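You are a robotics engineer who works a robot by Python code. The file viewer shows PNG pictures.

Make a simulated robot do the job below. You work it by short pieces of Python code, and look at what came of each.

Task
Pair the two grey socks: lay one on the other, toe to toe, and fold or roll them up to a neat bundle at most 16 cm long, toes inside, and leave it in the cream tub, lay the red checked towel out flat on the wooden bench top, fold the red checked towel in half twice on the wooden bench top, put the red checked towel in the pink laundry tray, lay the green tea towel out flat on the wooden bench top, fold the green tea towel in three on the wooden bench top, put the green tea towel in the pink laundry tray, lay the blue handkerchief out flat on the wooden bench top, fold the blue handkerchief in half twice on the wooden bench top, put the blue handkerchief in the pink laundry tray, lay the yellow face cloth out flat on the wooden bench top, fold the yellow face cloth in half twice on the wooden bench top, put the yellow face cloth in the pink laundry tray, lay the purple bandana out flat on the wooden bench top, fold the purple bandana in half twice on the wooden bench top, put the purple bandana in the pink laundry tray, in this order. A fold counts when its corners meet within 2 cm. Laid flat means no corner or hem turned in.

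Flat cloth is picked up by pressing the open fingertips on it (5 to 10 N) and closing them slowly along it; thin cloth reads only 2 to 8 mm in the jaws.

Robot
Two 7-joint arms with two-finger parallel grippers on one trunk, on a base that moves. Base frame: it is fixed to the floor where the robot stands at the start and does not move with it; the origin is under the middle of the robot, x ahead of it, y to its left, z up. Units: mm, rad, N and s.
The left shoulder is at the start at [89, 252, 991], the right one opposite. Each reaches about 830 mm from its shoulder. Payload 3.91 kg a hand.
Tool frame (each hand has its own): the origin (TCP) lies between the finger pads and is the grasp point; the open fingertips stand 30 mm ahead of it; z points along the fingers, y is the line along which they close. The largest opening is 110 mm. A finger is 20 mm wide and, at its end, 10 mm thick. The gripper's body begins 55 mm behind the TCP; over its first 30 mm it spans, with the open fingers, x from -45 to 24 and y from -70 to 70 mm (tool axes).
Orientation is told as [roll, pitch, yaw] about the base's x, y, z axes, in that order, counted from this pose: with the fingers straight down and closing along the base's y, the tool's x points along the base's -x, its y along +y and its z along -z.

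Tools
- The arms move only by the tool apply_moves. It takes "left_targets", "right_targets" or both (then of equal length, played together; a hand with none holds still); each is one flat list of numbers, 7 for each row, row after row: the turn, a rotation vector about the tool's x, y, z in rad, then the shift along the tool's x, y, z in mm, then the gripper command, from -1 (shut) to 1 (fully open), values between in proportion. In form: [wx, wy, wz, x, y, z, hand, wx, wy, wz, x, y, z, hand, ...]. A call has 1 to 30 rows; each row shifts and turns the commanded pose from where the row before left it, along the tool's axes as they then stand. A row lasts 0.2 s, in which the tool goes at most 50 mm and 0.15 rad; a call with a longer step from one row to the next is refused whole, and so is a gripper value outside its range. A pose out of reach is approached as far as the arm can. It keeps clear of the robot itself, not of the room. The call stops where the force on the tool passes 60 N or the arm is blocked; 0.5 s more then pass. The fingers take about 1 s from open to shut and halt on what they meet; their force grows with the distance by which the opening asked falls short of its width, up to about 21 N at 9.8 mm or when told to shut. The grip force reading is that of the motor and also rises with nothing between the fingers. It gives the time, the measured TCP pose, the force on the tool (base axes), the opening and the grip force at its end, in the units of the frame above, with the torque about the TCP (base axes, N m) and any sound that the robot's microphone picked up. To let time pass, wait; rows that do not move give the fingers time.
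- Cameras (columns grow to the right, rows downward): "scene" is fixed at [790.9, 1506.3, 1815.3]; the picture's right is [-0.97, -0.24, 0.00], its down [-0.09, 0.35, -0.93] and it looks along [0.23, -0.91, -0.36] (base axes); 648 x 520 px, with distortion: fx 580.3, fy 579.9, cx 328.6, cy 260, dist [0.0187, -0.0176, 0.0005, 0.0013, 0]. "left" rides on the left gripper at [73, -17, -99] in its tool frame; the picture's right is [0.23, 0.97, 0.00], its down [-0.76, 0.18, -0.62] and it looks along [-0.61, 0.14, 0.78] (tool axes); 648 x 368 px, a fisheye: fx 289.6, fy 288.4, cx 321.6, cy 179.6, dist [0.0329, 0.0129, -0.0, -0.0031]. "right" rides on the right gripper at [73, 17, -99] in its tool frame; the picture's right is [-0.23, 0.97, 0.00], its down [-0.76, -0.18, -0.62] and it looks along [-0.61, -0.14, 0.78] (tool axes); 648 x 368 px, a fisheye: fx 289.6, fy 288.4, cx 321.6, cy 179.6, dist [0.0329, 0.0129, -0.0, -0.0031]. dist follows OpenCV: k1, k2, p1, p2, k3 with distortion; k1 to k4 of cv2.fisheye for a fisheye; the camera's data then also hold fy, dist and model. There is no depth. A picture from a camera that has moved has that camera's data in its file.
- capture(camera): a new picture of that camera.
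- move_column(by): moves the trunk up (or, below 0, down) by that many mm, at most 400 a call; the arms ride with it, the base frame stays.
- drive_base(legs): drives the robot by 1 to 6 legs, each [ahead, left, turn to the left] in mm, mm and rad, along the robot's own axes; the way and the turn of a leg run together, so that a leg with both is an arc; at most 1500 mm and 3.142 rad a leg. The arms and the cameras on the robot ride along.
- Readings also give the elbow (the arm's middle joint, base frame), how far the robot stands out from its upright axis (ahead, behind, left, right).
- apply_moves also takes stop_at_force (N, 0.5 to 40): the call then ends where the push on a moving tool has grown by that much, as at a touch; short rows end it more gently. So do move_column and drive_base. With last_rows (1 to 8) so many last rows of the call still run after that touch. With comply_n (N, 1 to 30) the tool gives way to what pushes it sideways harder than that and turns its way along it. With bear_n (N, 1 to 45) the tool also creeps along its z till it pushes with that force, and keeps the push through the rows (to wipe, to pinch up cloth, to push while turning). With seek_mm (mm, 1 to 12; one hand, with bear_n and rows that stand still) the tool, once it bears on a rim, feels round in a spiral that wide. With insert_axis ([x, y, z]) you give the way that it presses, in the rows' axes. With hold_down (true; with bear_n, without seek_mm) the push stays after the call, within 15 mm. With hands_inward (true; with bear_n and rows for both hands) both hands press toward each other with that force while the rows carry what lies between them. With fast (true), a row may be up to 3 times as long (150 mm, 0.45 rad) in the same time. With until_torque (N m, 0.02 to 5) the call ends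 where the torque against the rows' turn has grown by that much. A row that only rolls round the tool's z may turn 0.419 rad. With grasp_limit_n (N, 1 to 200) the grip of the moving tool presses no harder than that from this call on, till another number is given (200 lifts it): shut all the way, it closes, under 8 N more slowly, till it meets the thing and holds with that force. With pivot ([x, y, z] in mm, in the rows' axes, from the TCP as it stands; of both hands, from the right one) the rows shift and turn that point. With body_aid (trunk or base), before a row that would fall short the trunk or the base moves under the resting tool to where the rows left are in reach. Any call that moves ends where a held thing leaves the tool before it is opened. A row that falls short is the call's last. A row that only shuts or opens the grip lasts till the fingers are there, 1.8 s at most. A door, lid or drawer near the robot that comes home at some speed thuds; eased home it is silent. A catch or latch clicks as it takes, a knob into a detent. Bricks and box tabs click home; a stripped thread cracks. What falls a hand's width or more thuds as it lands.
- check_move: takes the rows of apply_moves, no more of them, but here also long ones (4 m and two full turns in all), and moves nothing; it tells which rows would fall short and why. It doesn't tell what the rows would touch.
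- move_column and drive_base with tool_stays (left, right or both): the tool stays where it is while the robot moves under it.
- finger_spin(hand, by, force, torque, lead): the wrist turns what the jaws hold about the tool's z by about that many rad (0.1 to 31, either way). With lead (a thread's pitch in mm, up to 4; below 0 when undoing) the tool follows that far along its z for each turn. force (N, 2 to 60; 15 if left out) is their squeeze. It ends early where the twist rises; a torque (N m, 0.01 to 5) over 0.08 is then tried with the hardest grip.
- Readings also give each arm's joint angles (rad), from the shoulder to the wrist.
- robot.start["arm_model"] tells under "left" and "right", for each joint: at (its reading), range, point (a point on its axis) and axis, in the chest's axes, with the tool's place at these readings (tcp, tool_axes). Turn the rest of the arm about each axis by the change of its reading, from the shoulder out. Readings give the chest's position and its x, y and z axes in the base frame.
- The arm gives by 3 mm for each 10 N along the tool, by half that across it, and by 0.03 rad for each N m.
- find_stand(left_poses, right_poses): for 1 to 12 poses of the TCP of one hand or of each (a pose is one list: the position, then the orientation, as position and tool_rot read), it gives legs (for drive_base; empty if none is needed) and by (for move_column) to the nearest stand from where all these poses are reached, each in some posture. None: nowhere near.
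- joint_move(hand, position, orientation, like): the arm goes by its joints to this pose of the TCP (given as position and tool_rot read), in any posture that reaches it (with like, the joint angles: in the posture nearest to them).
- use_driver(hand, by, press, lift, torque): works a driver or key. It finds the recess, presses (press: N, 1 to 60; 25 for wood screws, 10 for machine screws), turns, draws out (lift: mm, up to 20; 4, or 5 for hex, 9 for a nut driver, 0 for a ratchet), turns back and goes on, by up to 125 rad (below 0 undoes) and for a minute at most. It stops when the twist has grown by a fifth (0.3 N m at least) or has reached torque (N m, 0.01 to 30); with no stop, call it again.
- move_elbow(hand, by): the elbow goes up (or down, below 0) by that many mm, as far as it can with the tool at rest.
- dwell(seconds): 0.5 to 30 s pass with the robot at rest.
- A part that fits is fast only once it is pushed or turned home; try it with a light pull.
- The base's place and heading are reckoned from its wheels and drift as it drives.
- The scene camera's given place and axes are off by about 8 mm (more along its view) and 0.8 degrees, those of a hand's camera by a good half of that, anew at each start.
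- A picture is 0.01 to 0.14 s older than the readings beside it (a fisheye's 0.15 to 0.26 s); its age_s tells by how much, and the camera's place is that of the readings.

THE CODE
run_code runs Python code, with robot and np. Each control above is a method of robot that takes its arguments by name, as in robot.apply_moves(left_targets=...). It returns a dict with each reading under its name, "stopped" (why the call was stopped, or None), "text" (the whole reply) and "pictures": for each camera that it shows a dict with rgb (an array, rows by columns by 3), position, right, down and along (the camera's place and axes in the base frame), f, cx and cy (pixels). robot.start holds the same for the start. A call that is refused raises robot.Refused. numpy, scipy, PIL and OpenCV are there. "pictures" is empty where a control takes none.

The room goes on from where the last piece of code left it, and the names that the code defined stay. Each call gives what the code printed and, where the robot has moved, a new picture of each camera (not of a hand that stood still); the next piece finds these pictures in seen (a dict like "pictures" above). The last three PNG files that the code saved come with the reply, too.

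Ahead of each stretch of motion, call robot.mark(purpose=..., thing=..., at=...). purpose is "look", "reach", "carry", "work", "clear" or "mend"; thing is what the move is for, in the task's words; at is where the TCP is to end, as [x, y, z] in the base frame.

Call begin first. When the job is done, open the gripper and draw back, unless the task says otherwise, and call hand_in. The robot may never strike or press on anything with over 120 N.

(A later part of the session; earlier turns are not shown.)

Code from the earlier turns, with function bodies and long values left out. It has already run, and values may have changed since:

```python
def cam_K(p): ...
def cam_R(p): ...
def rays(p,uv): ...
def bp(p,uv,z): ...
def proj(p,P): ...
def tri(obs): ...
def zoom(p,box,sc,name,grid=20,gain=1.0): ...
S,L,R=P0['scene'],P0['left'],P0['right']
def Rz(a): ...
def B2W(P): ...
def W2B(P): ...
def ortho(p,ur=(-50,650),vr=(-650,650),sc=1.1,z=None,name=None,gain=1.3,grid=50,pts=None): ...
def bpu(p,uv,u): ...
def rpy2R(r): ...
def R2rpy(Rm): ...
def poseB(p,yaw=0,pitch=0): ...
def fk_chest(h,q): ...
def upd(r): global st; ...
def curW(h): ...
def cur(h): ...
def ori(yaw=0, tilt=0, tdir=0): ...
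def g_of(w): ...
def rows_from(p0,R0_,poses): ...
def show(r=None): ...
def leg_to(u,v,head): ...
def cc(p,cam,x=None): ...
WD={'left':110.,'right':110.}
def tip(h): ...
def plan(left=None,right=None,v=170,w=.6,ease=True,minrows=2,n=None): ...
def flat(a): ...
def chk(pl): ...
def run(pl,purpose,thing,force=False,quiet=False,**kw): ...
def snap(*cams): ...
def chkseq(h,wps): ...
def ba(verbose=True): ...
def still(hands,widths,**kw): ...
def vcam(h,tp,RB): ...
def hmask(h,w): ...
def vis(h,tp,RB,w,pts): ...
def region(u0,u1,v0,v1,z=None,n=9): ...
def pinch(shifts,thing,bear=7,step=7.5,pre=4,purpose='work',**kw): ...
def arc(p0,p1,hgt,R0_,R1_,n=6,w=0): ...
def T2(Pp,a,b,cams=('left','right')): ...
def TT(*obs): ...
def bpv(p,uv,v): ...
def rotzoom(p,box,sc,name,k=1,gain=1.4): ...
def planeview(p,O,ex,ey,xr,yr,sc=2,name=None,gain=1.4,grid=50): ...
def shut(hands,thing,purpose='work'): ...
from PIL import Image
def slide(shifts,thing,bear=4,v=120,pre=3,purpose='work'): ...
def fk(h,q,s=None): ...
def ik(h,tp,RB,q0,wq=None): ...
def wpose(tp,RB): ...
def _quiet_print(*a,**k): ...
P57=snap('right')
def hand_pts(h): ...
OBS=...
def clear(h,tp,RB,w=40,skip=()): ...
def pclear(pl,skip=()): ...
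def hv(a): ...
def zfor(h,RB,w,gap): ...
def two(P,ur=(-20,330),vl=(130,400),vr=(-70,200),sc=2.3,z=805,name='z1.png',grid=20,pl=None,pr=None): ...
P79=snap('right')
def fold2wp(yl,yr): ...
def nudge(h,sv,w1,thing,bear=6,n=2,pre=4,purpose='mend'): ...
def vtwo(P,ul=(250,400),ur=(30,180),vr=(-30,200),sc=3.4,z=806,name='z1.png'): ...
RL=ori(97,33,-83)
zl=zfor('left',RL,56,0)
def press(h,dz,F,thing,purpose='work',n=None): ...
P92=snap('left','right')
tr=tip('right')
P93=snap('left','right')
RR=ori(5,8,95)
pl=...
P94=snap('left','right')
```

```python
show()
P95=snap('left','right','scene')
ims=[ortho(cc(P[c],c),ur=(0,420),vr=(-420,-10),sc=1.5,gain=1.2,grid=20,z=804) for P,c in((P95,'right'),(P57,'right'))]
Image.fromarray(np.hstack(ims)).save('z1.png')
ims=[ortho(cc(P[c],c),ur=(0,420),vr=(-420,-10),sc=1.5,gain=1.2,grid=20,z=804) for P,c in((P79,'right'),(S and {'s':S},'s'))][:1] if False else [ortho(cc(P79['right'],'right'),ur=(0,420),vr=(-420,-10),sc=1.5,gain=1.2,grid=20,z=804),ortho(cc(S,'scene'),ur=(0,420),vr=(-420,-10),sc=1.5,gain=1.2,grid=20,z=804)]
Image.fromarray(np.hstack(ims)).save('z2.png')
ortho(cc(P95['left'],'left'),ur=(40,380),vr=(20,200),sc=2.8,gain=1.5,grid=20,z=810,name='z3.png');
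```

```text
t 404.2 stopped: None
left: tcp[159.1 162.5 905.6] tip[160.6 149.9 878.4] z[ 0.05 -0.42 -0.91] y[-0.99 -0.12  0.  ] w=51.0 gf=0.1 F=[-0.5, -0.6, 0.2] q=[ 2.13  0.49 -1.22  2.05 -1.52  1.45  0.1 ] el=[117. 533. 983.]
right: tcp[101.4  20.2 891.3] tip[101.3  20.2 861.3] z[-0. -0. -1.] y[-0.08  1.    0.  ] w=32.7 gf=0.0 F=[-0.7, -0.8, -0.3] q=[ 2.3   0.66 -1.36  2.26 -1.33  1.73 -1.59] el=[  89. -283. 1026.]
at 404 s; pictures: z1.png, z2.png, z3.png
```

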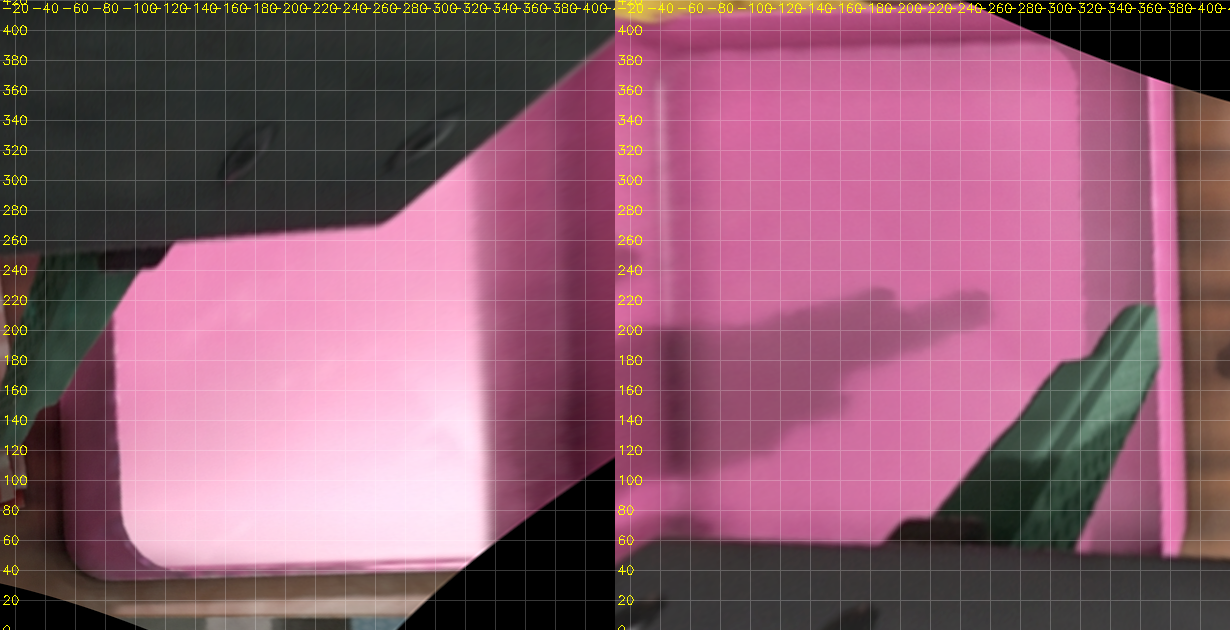

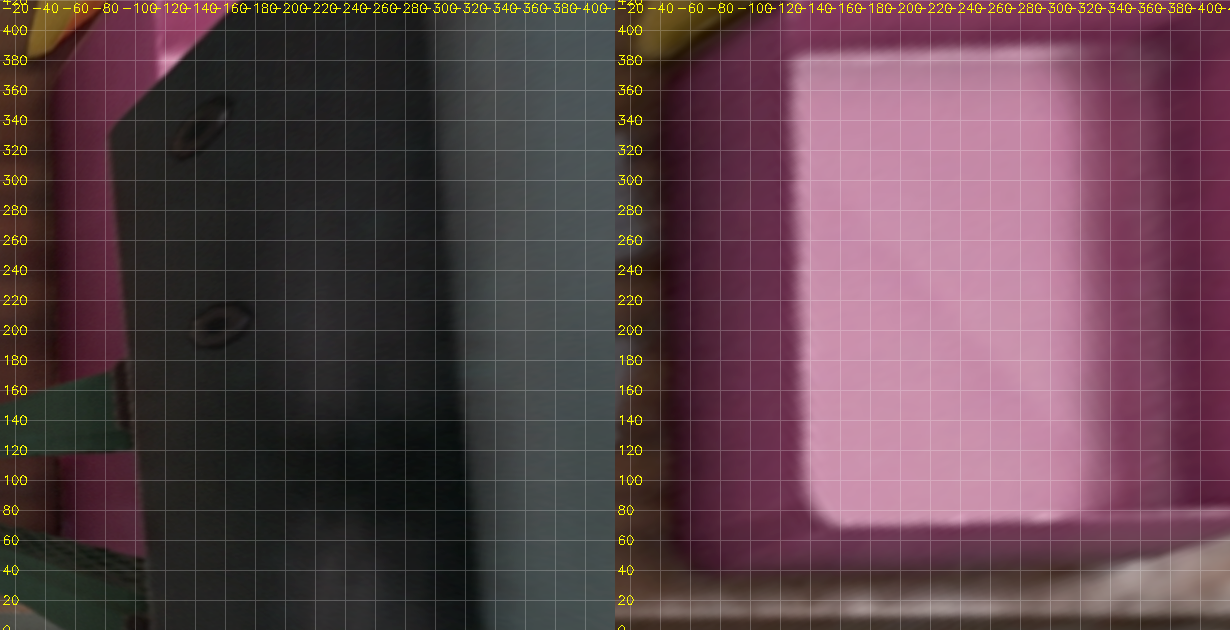

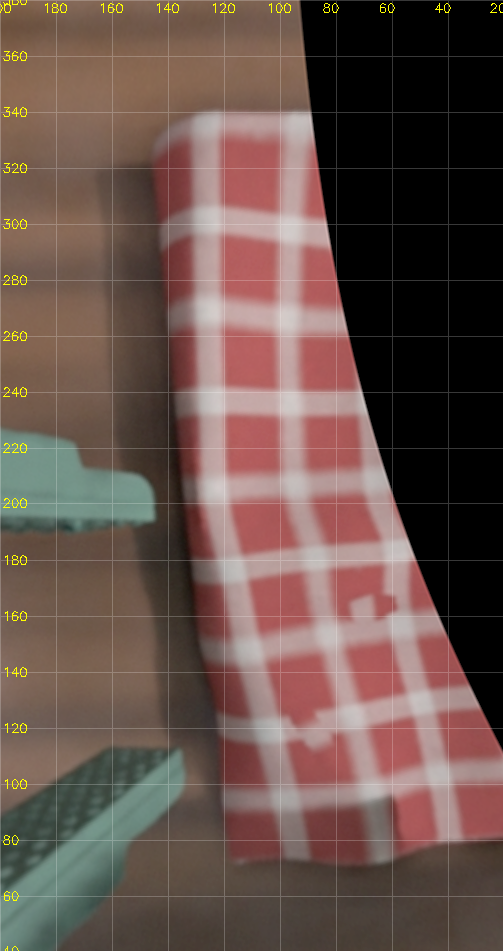

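```python
OBS.pop('tray')
OBS.update({'trayL':((33,-54,0),(390,-45,859)),'trayR':((33,-392,0),(395,-380,859)),'trayN':((30,-392,0),(42,-46,859)),'trayF':((382,-392,0),(395,-46,859))})
# A: left far, right near, turn +90
A=dict(left=[((280,140,870),ori(40,8,-80),36),((300,128,812),ori(7,6,-83),36),((300,112,805),None,0),((290,70,940),ori(12,12,-80),0),((240,-30,1010),ori(50,28,-80),0),((190,-112,935),ori(90,36,-90),0),((82,-112,818),ori(90,36,-100),0)],
       right=[((100,70,870),ori(7,3,-83),36),((100,106,812),ori(7,6,-83),36),((100,90,805),None,0),((96,20,940),ori(12,6,-80),0),((110,-183,1010),ori(50,0,0),0),((190,-313,935),ori(90,0,0),0),((82,-313,815),ori(90,10,180),0)])
B=dict(left=[((110,120,870),ori(150,10,-20),36),((100,106,812),ori(187,12,-20),36),((100,90,805),None,0),((100,30,940),ori(180,15,-50),0),((90,-50,1010),ori(140,30,-90),0),((60,-112,935),ori(90,36,-115),0),((168,-112,818),ori(90,36,-90),0)],
       right=[((250,70,890),ori(7,3,-83),36),((300,128,812),ori(7,6,-83),36),((300,112,805),None,0),((301,30,940),ori(0,6,-80),0),((243,-180,1010),ori(-40,0,0),0),((60,-313,935),ori(-90,10,180),0),((168,-313,815),ori(-90,0,0),0)])
for n,c in(('A',A),('B',B)):
    pl=plan(**c,v=250,w=.7);print(n,pl['N'],chk(pl)[:700]);pclear(pl)
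```

```text
A 42 left hand would fall short: row 24, 25, 26 (row 24: the arm would meet the robot's body; short by 9.0 mm and 0.052 rad; the last pose is in reach with the trunk moved by 150.0 mm; with body_aid the robot looks for a place from which the rows are in reach)
right hand would fall short: row 22, 23, 24, 25, 26, 27, 28, 29, 30 (row 22: joint 6, 7 at its end (1 is at the shoulder); short by 36.0 mm and 0.14 rad; another posture of the arm reaches the last pose; with body_aid the robot looks for a place from which the rows are in reach)
left {'bench': 53, 'trayN': 19, 'ftip': 3.2, 'trayL': 5} reach 389 580
right {'trayN': 29, 'trayR': 51, 'ftip': 3.2, 'trayL': 41} reach 329 464
B 44 left hand would fall short: row 25 (row 25: the arm would meet the robot's body; short by 7.0 mm and 0.052 rad; the last pose is in reach with the trunk moved by 100.0 mm; with body_aid the robot looks for a place from which the rows are in reach)
right hand would fall short: row 23, 24, 25, 26, 27 (row 23: joint 1, 6 at its end (1 is at the shoulder); short by 11.0 mm and 0.035 rad; another posture of the arm reaches the last pose; with body_aid the robot looks for a place from which the rows are in reach)
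left {'bench': 59, 'trayN': 51, 'ftip': 1.7, 'trayL': 13} reach 367 524
right {'ftip': 3.3, 'trayN': 50, 'trayR': 47, 'trayL': 40} reach 334 549
at 404 s; pictures: scene
```

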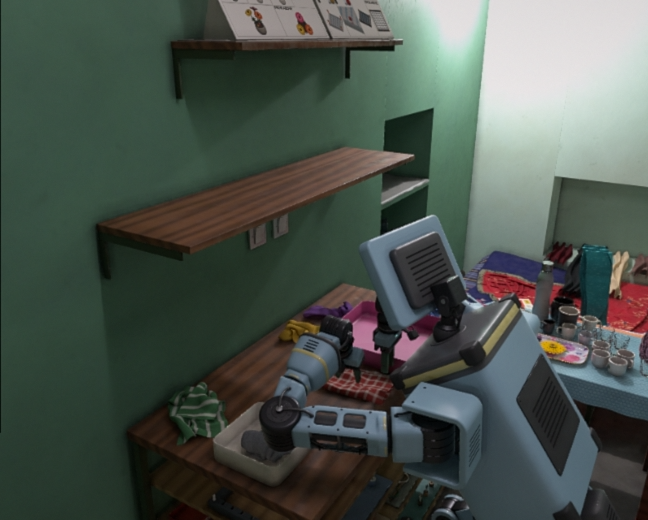

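```python
RL=ori(6,6,-84);RR=ori(6,6,-84)
pl=plan(left=[((260,140,885),ori(45,12,-84),40),((301,128,850),RL,38),((301,128,815),RL,38)],right=[((100,70,862),ori(6,3,-84),36),((101,105,845),RR,38),((101,105,813),RR,38)],v=170,w=.7)
pclear(pl);run(pl,'reach','red checked towel')
pinch({'left':19*hv(-84),'right':19*hv(-84)},'red checked towel',bear=5,step=7.5,pre=5,purpose='reach')
P96=snap('left','right')
zoom(P96['right'],(200,30,420,240),4.5,'z1.png',gain=1.8)
```

```text
left {'ftip': 11.0} reach 390 553
right {'ftip': 9.0, 'trayL': 41} reach 329 375
rows 15
t 407.7 stopped: None
left: tcp[299.4 132.6 845.7] tip[299.7 129.5 815.9] z[ 0.01 -0.1  -0.99] y[-0.11  0.99 -0.1 ] w=38.5 gf=0.0 F=[0.7, 0.9, 0.1] q=[ 2.16  0.13 -1.39  1.28 -1.62  1.63 -1.89] el=[141. 416. 991.]
right: tcp[ 99.7 109.3 844.2] tip[100.  106.2 814.4] z[ 0.01 -0.1  -0.99] y[-0.1   0.99 -0.1 ] w=37.8 gf=0.1 F=[0.0, 0.3, 0.6] q=[ 2.28  0.32 -1.52  2.1  -1.45  1.7  -1.45] el=[ 136. -176. 1021.]
t 410.4 stopped: None
left: tcp[302.  112.6 834.3] tip[302.4 109.5 804.5] z[ 0.01 -0.1  -0.99] y[-0.11  0.99 -0.1 ] w=2.5 gf=20.8 F=[0.1, 0.4, 4.3] q=[ 2.15  0.07 -1.41  1.22 -1.64  1.61 -1.9 ] el=[145. 397. 985.]
right: tcp[101.8  89.3 834.1] tip[102.1  86.2 804.3] z[ 0.01 -0.1  -0.99] y[-0.1   0.99 -0.1 ] w=7.2 gf=2.3 F=[1.2, 1.0, 2.9] q=[ 2.26  0.38 -1.53  2.15 -1.48  1.69 -1.47] el=[ 131. -197. 1014.]
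at 411 s; pictures: scene, right, left, z1.png
```

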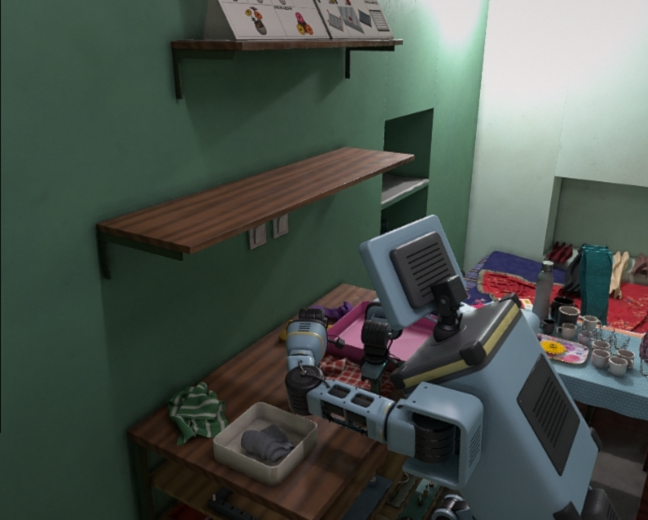

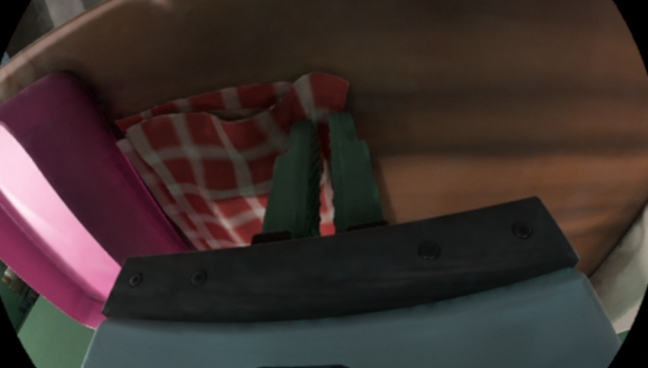

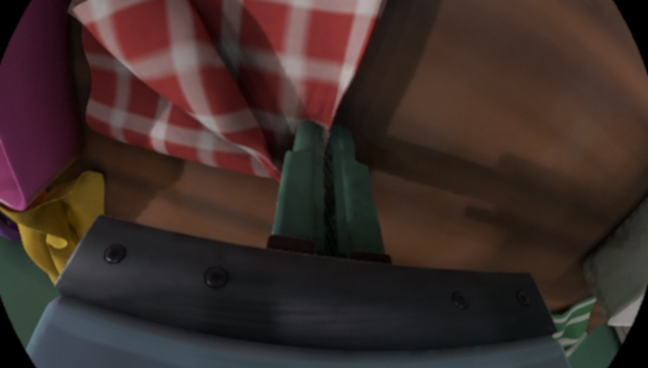

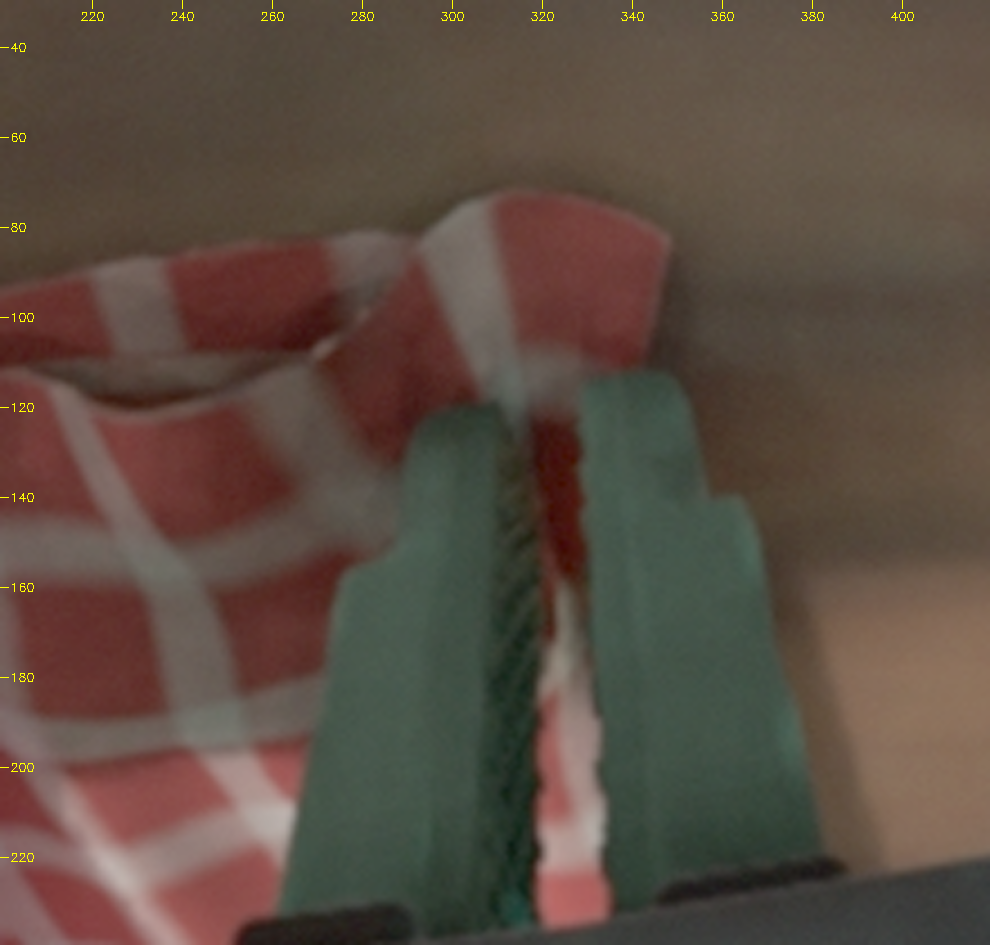

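```python
shut(['right'],'red checked towel',purpose='reach')
P97=snap('left','right','scene')
zoom(P97['left'],(50,0,420,220),3,'z1.png',gain=1.6)
zoom(P97['right'],(90,50,400,260),3.4,'z2.png',gain=2)
zoom(P97['scene'],(280,320,420,420),7,'z3.png',gain=1.6)
```

```text
t 416.1 stopped: None
left: tcp[302.  112.6 834.3] tip[302.4 109.5 804.5] z[ 0.01 -0.1  -0.99] y[-0.11  0.99 -0.1 ] w=2.5 gf=20.7 F=[-0.7, 1.1, 4.6] q=[ 2.15  0.07 -1.41  1.22 -1.64  1.61 -1.9 ] el=[145. 397. 985.]
right: tcp[101.8  89.3 834.1] tip[102.1  86.2 804.3] z[ 0.01 -0.1  -0.99] y[-0.1   0.99 -0.1 ] w=7.3 gf=1.8 F=[0.9, 0.9, 2.4] q=[ 2.26  0.38 -1.53  2.15 -1.48  1.69 -1.47] el=[ 131. -197. 1014.]
at 416 s; pictures: scene, z1.png, z2.png, z3.png
```

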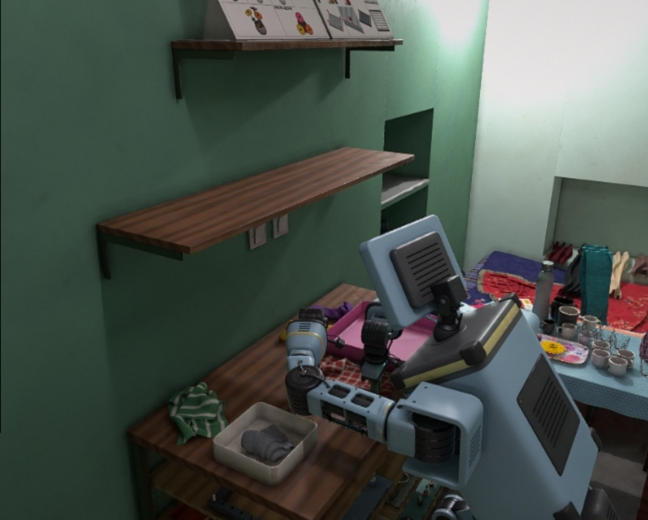

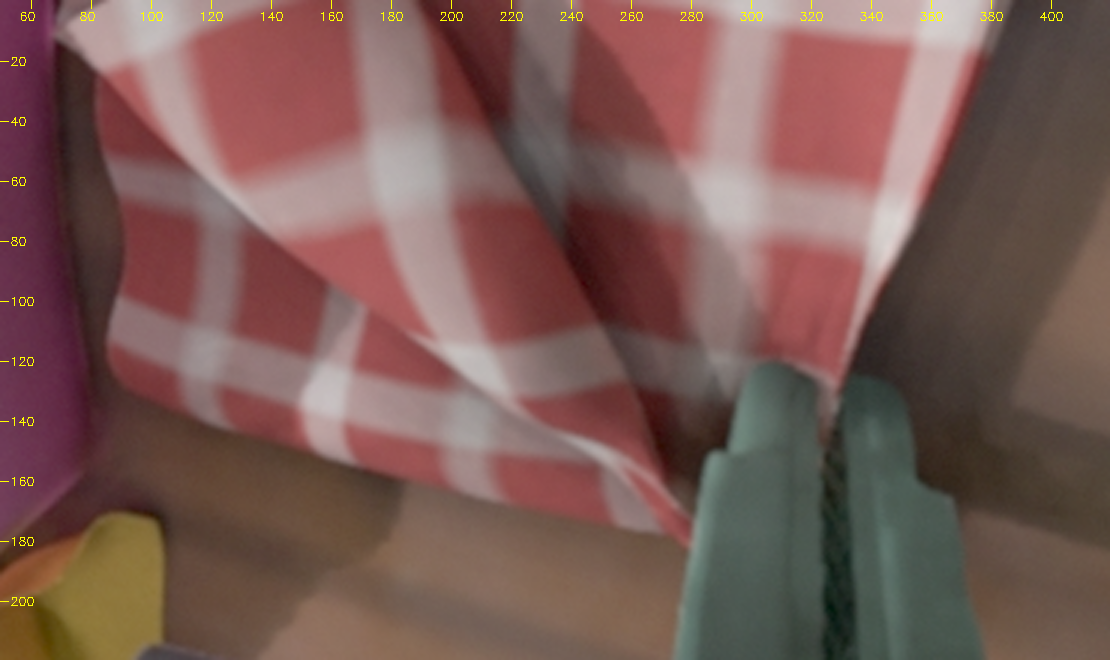

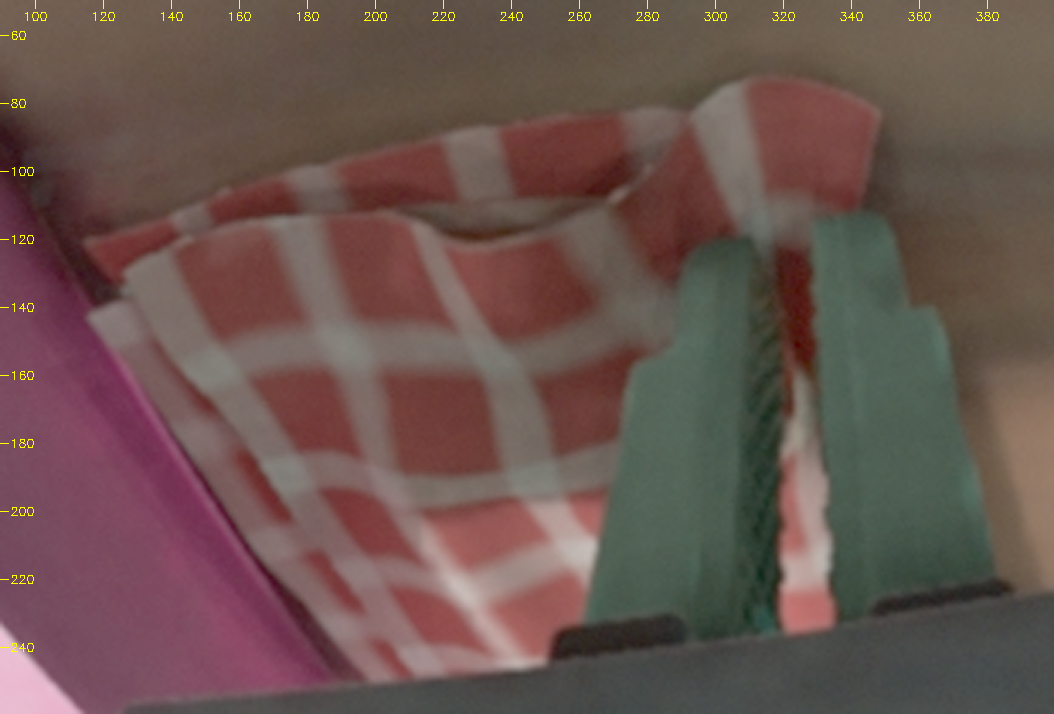

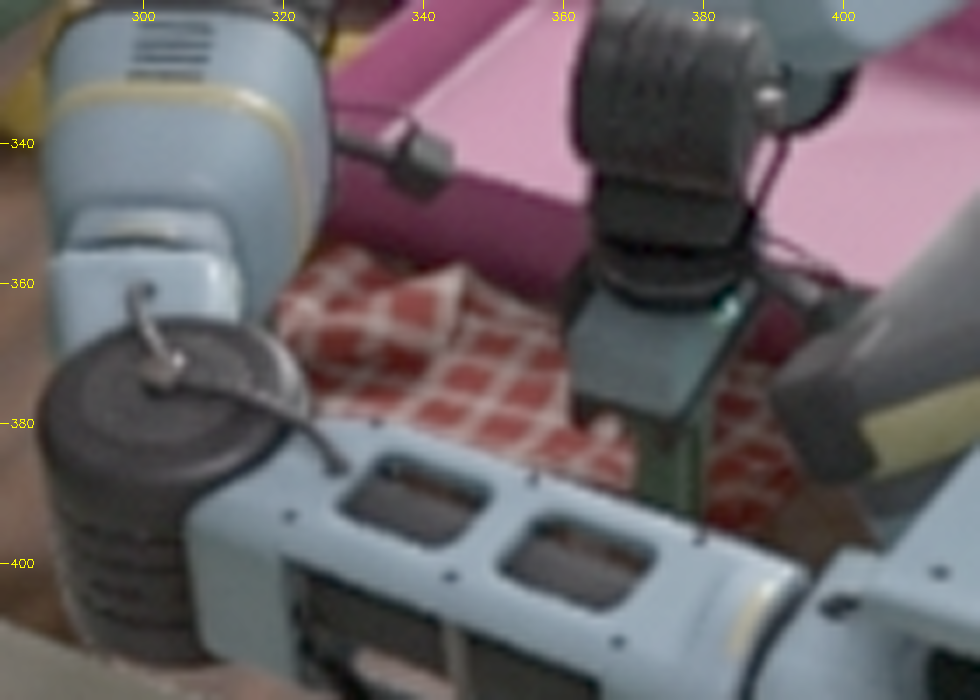

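```python
pl=plan(left=[((303,100,840),ori(5,8,-84)),((303,75,900),ori(3,12,-84))],right=[((102,78,840),ori(5,5,-84)),((101,62,900),ori(3,3,-84))],v=90)
pclear(pl);run(pl,'carry','red checked towel')
P98=snap('left','right','scene')
zoom(P98['scene'],(280,300,420,420),7,'z3.png',gain=1.6)
```

```text
left {'ftip': 6.8} reach 559 575
right {'ftip': 6.7} reach 358 362
rows 8
t 418.3 stopped: None
left: tcp[302.3  82.2 926.8] tip[302.9  75.9 897.5] z[ 0.02 -0.21 -0.98] y[-0.05  0.98 -0.21] w=2.4 gf=21.0 F=[-0.5, 0.2, -0.1] q=[ 2.28  0.   -1.29  1.12 -1.55  1.66 -1.96] el=[ 144.  374. 1025.]
right: tcp[100.1  63.5 928.7] tip[100.2  61.8 898.7] z[ 0.   -0.06 -1.  ] y[-0.06  1.   -0.06] w=2.1 gf=18.6 F=[0.1, -0.5, -1.2] q=[ 2.47  0.49 -1.42  2.14 -1.22  1.73 -1.51] el=[ 109. -232. 1074.]
at 418 s; pictures: scene, right, left, z3.png
```

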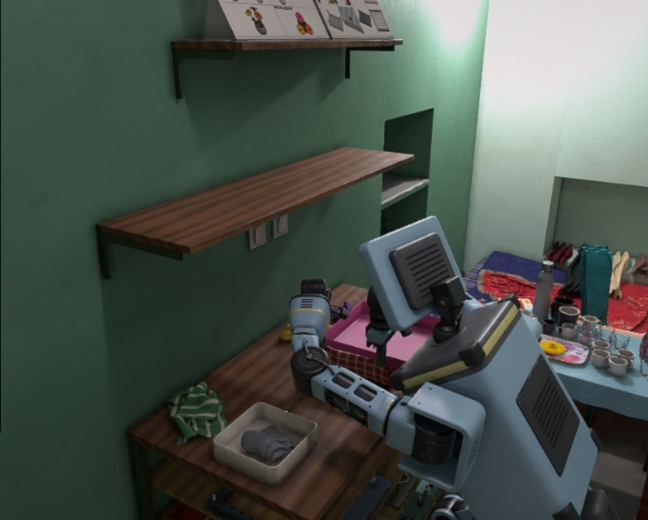

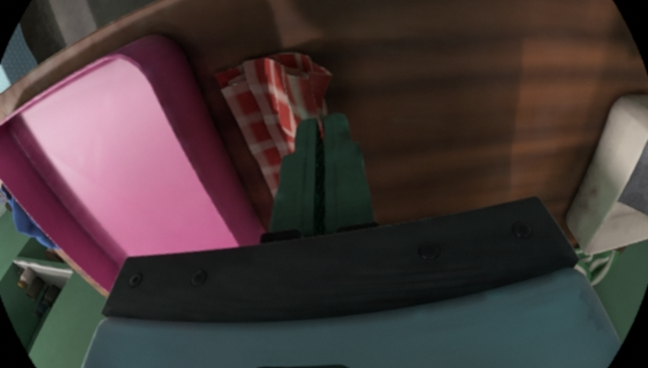

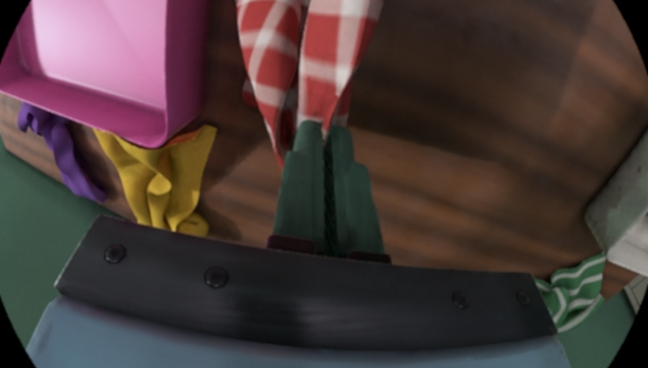

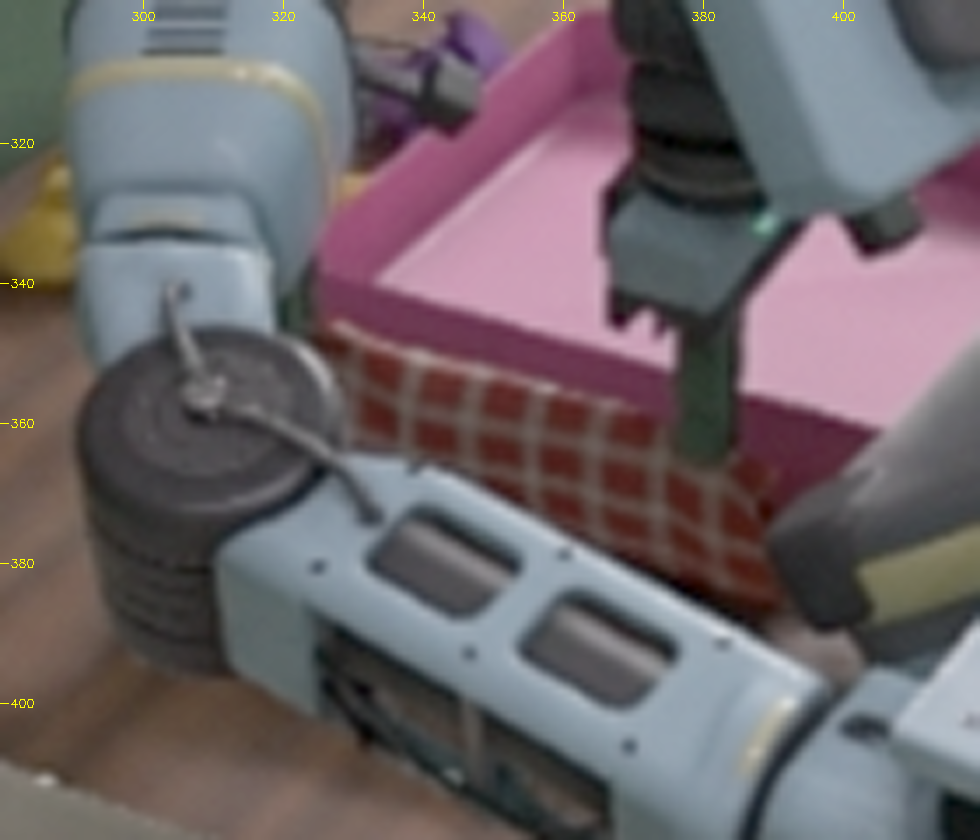

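```python
zoom(P98['right'],(200,35,350,205),6,'z1.png',gain=2,grid=10)
zoom(P98['left'],(220,0,400,180),5,'z2.png',gain=1.6,grid=10)
```

```text
at 418 s; pictures: z1.png, z2.png
```

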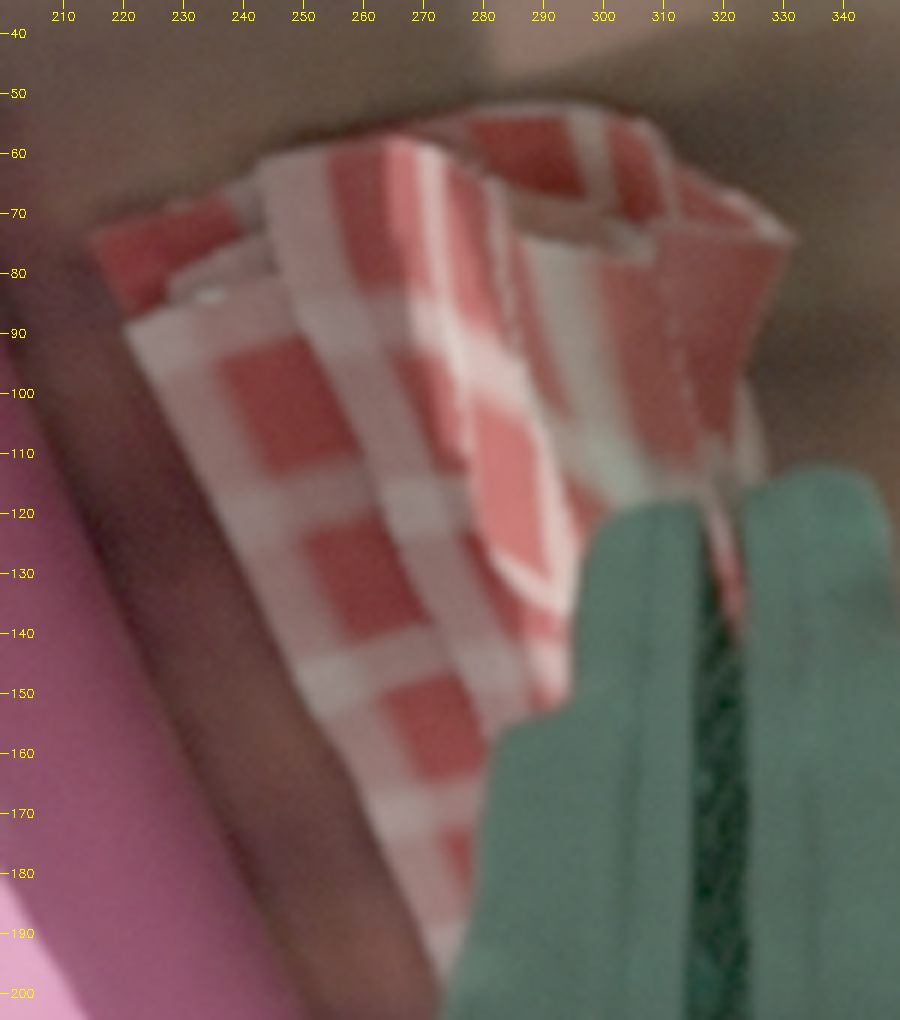

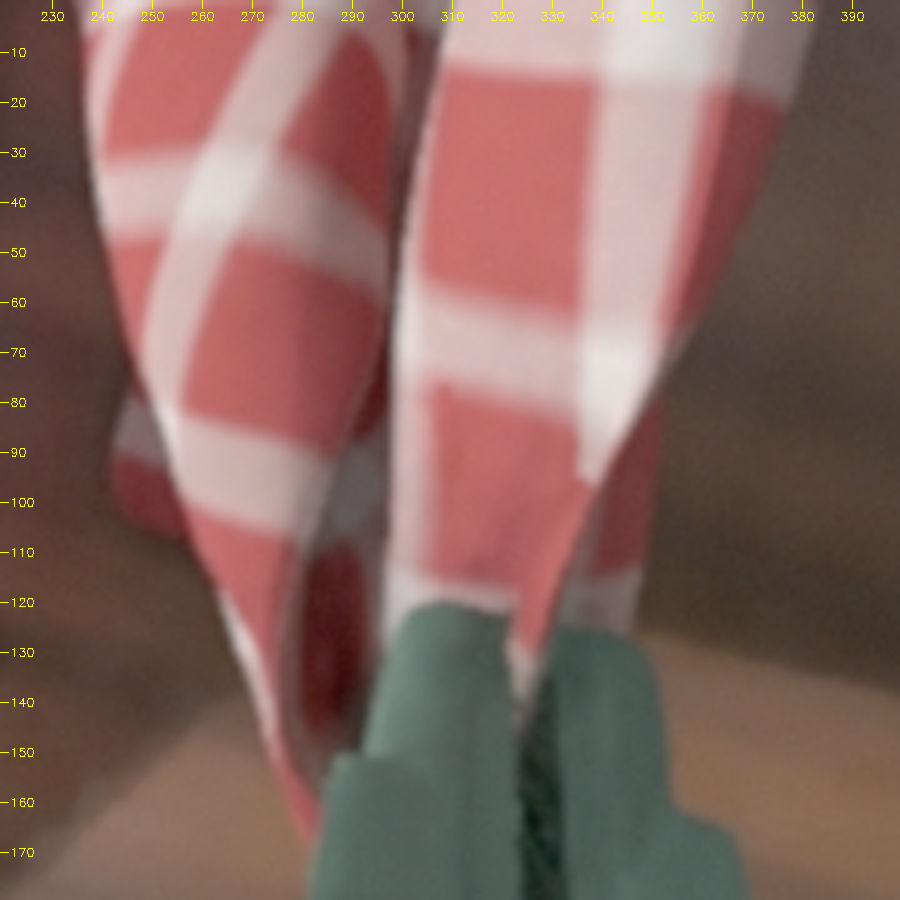

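```python
import inspect
show()
P99=snap('scene','left','right')
from PIL import Image
Image.fromarray(P99['scene']['rgb']).save('s.png');Image.fromarray(P99['left']['rgb']).save('l.png');Image.fromarray(P99['right']['rgb']).save('r.png')
```

```text
t 418.3 stopped: None
left: tcp[302.3  82.2 926.8] tip[302.9  75.9 897.5] z[ 0.02 -0.21 -0.98] y[-0.05  0.98 -0.21] w=2.4 gf=21.0 F=[-0.5, 0.2, -0.1] q=[ 2.28  0.   -1.29  1.12 -1.55  1.66 -1.96] el=[ 144.  374. 1025.]
right: tcp[100.1  63.5 928.7] tip[100.2  61.8 898.7] z[ 0.   -0.06 -1.  ] y[-0.06  1.   -0.06] w=2.1 gf=18.6 F=[0.1, -0.5, -1.2] q=[ 2.47  0.49 -1.42  2.14 -1.22  1.73 -1.51] el=[ 109. -232. 1074.]
at 418 s; pictures: s.png, l.png, r.png
```

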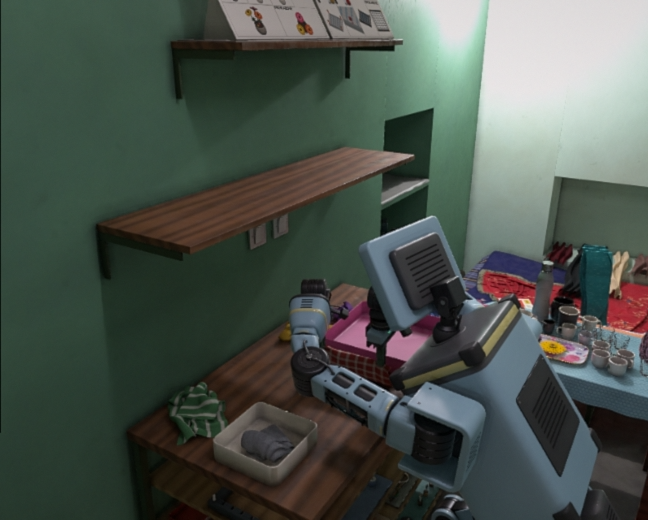

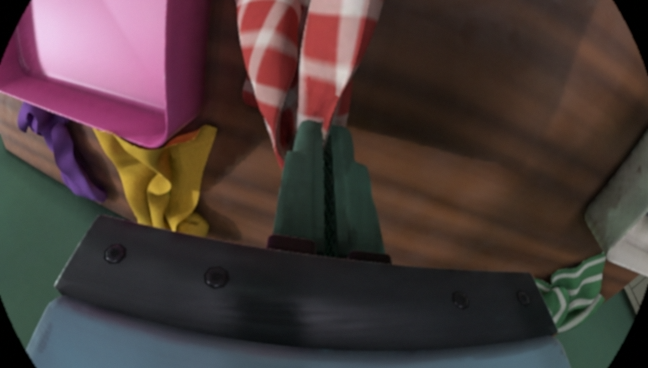

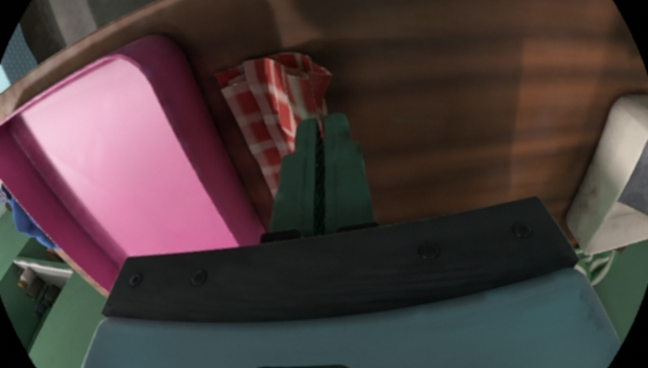

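```python
zoom(P99['left'],(200,0,420,200),4,'z1.png')
zoom(P99['right'],(190,30,400,230),4,'z2.png')
zoom(P99['scene'],(290,290,450,410),6,'z3.png',gain=1.5)
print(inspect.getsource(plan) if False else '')
print(OBS)
print(SH)
```

```text
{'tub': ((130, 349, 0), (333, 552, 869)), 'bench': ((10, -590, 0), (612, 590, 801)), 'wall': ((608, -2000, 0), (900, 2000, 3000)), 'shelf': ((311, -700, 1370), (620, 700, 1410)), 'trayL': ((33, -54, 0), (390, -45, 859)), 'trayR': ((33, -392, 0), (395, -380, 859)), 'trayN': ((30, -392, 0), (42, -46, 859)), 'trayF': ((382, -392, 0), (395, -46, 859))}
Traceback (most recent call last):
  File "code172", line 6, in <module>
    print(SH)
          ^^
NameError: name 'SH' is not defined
at 418 s; pictures: z1.png, z2.png, z3.png
```

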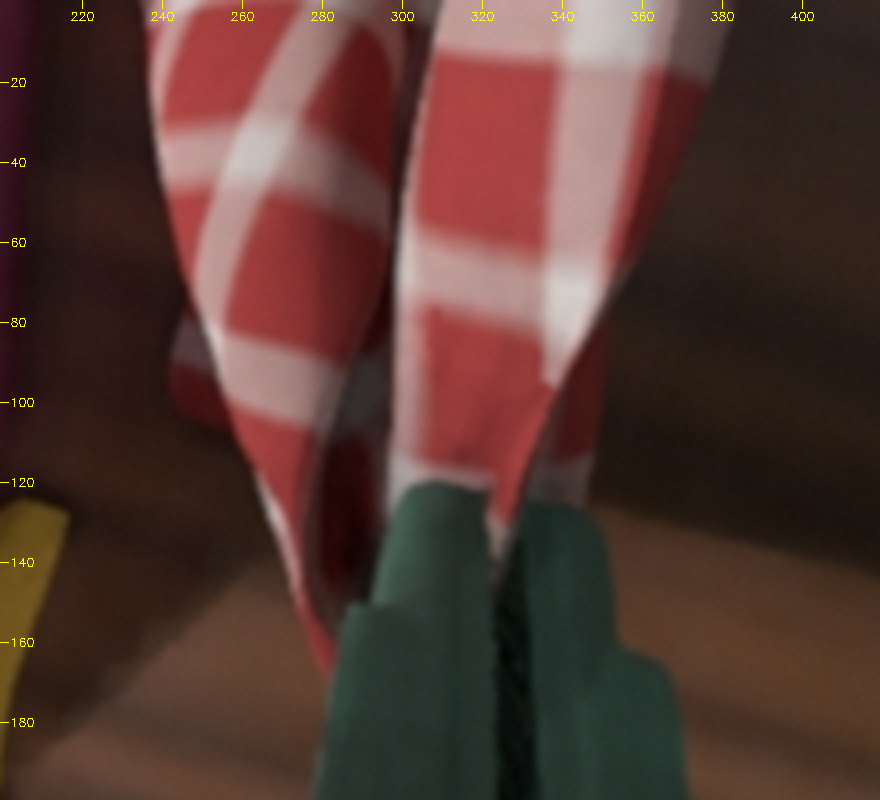

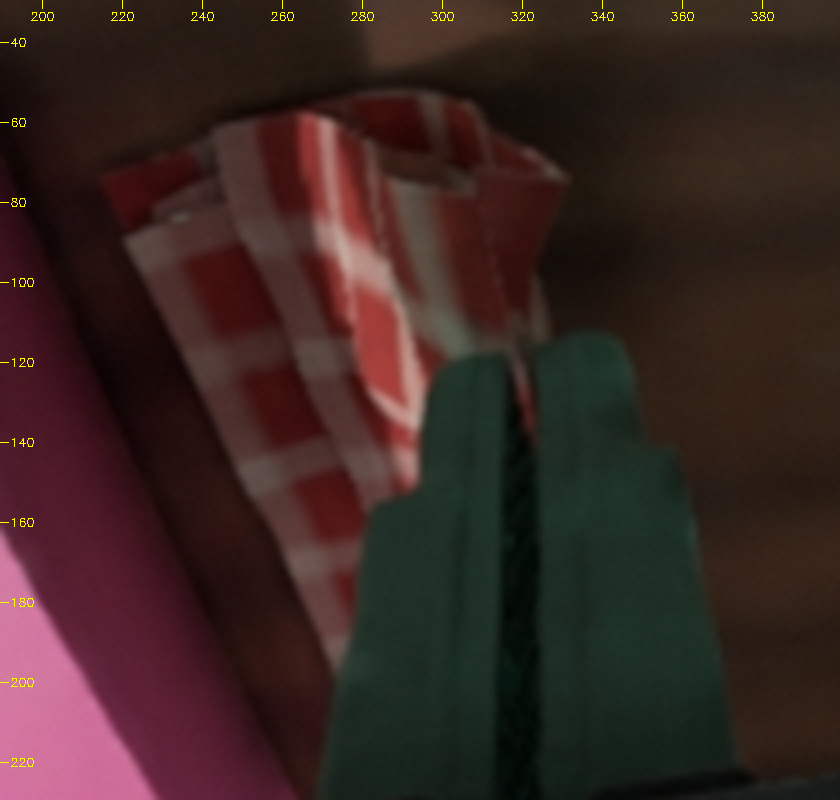

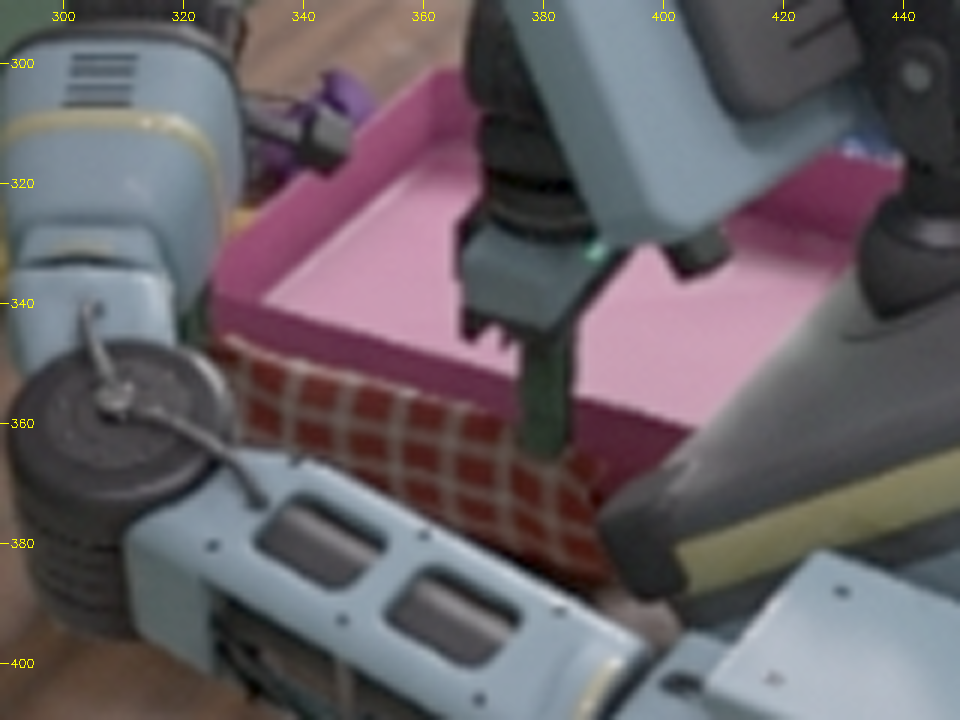

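```python
RL=ori(3,14,-84); RR=ori(3,3,-84)
pl=plan(left=[(np.array([304,58,948.]),RL,0)],right=[(np.array([100,45,950.]),RR,0)],v=70)
print(pclear(pl))
r=run(pl,'carry','red checked towel')
P100=snap('scene','left','right')
zoom(P100['left'],(200,0,420,200),4,'z1.png')
zoom(P100['right'],(190,30,400,230),4,'z2.png',gain=1.4)
zoom(P100['scene'],(290,290,450,410),6,'z3.png',gain=1.5)
```

```text
left {} reach 575 592
right {} reach 362 374
None
rows 6
t 419.8 stopped: None
left: tcp[302.8  64.6 977.1] tip[303.6  57.4 948. ] z[ 0.03 -0.24 -0.97] y[-0.05  0.97 -0.24] w=2.4 gf=20.7 F=[0.1, -0.7, -0.1] q=[ 2.37 -0.08 -1.24  0.98 -1.51  1.7  -1.99] el=[ 135.  350. 1055.]
right: tcp[100.3  45.8 980.4] tip[100.6  44.3 950.4] z[ 0.01 -0.05 -1.  ] y[-0.05  1.   -0.05] w=2.1 gf=18.3 F=[-0.1, 1.0, 0.5] q=[ 2.54  0.52 -1.33  2.09 -1.11  1.82 -1.54] el=[  95. -244. 1098.]
at 420 s; pictures: scene, right, left, z1.png, z2.png, z3.png
```

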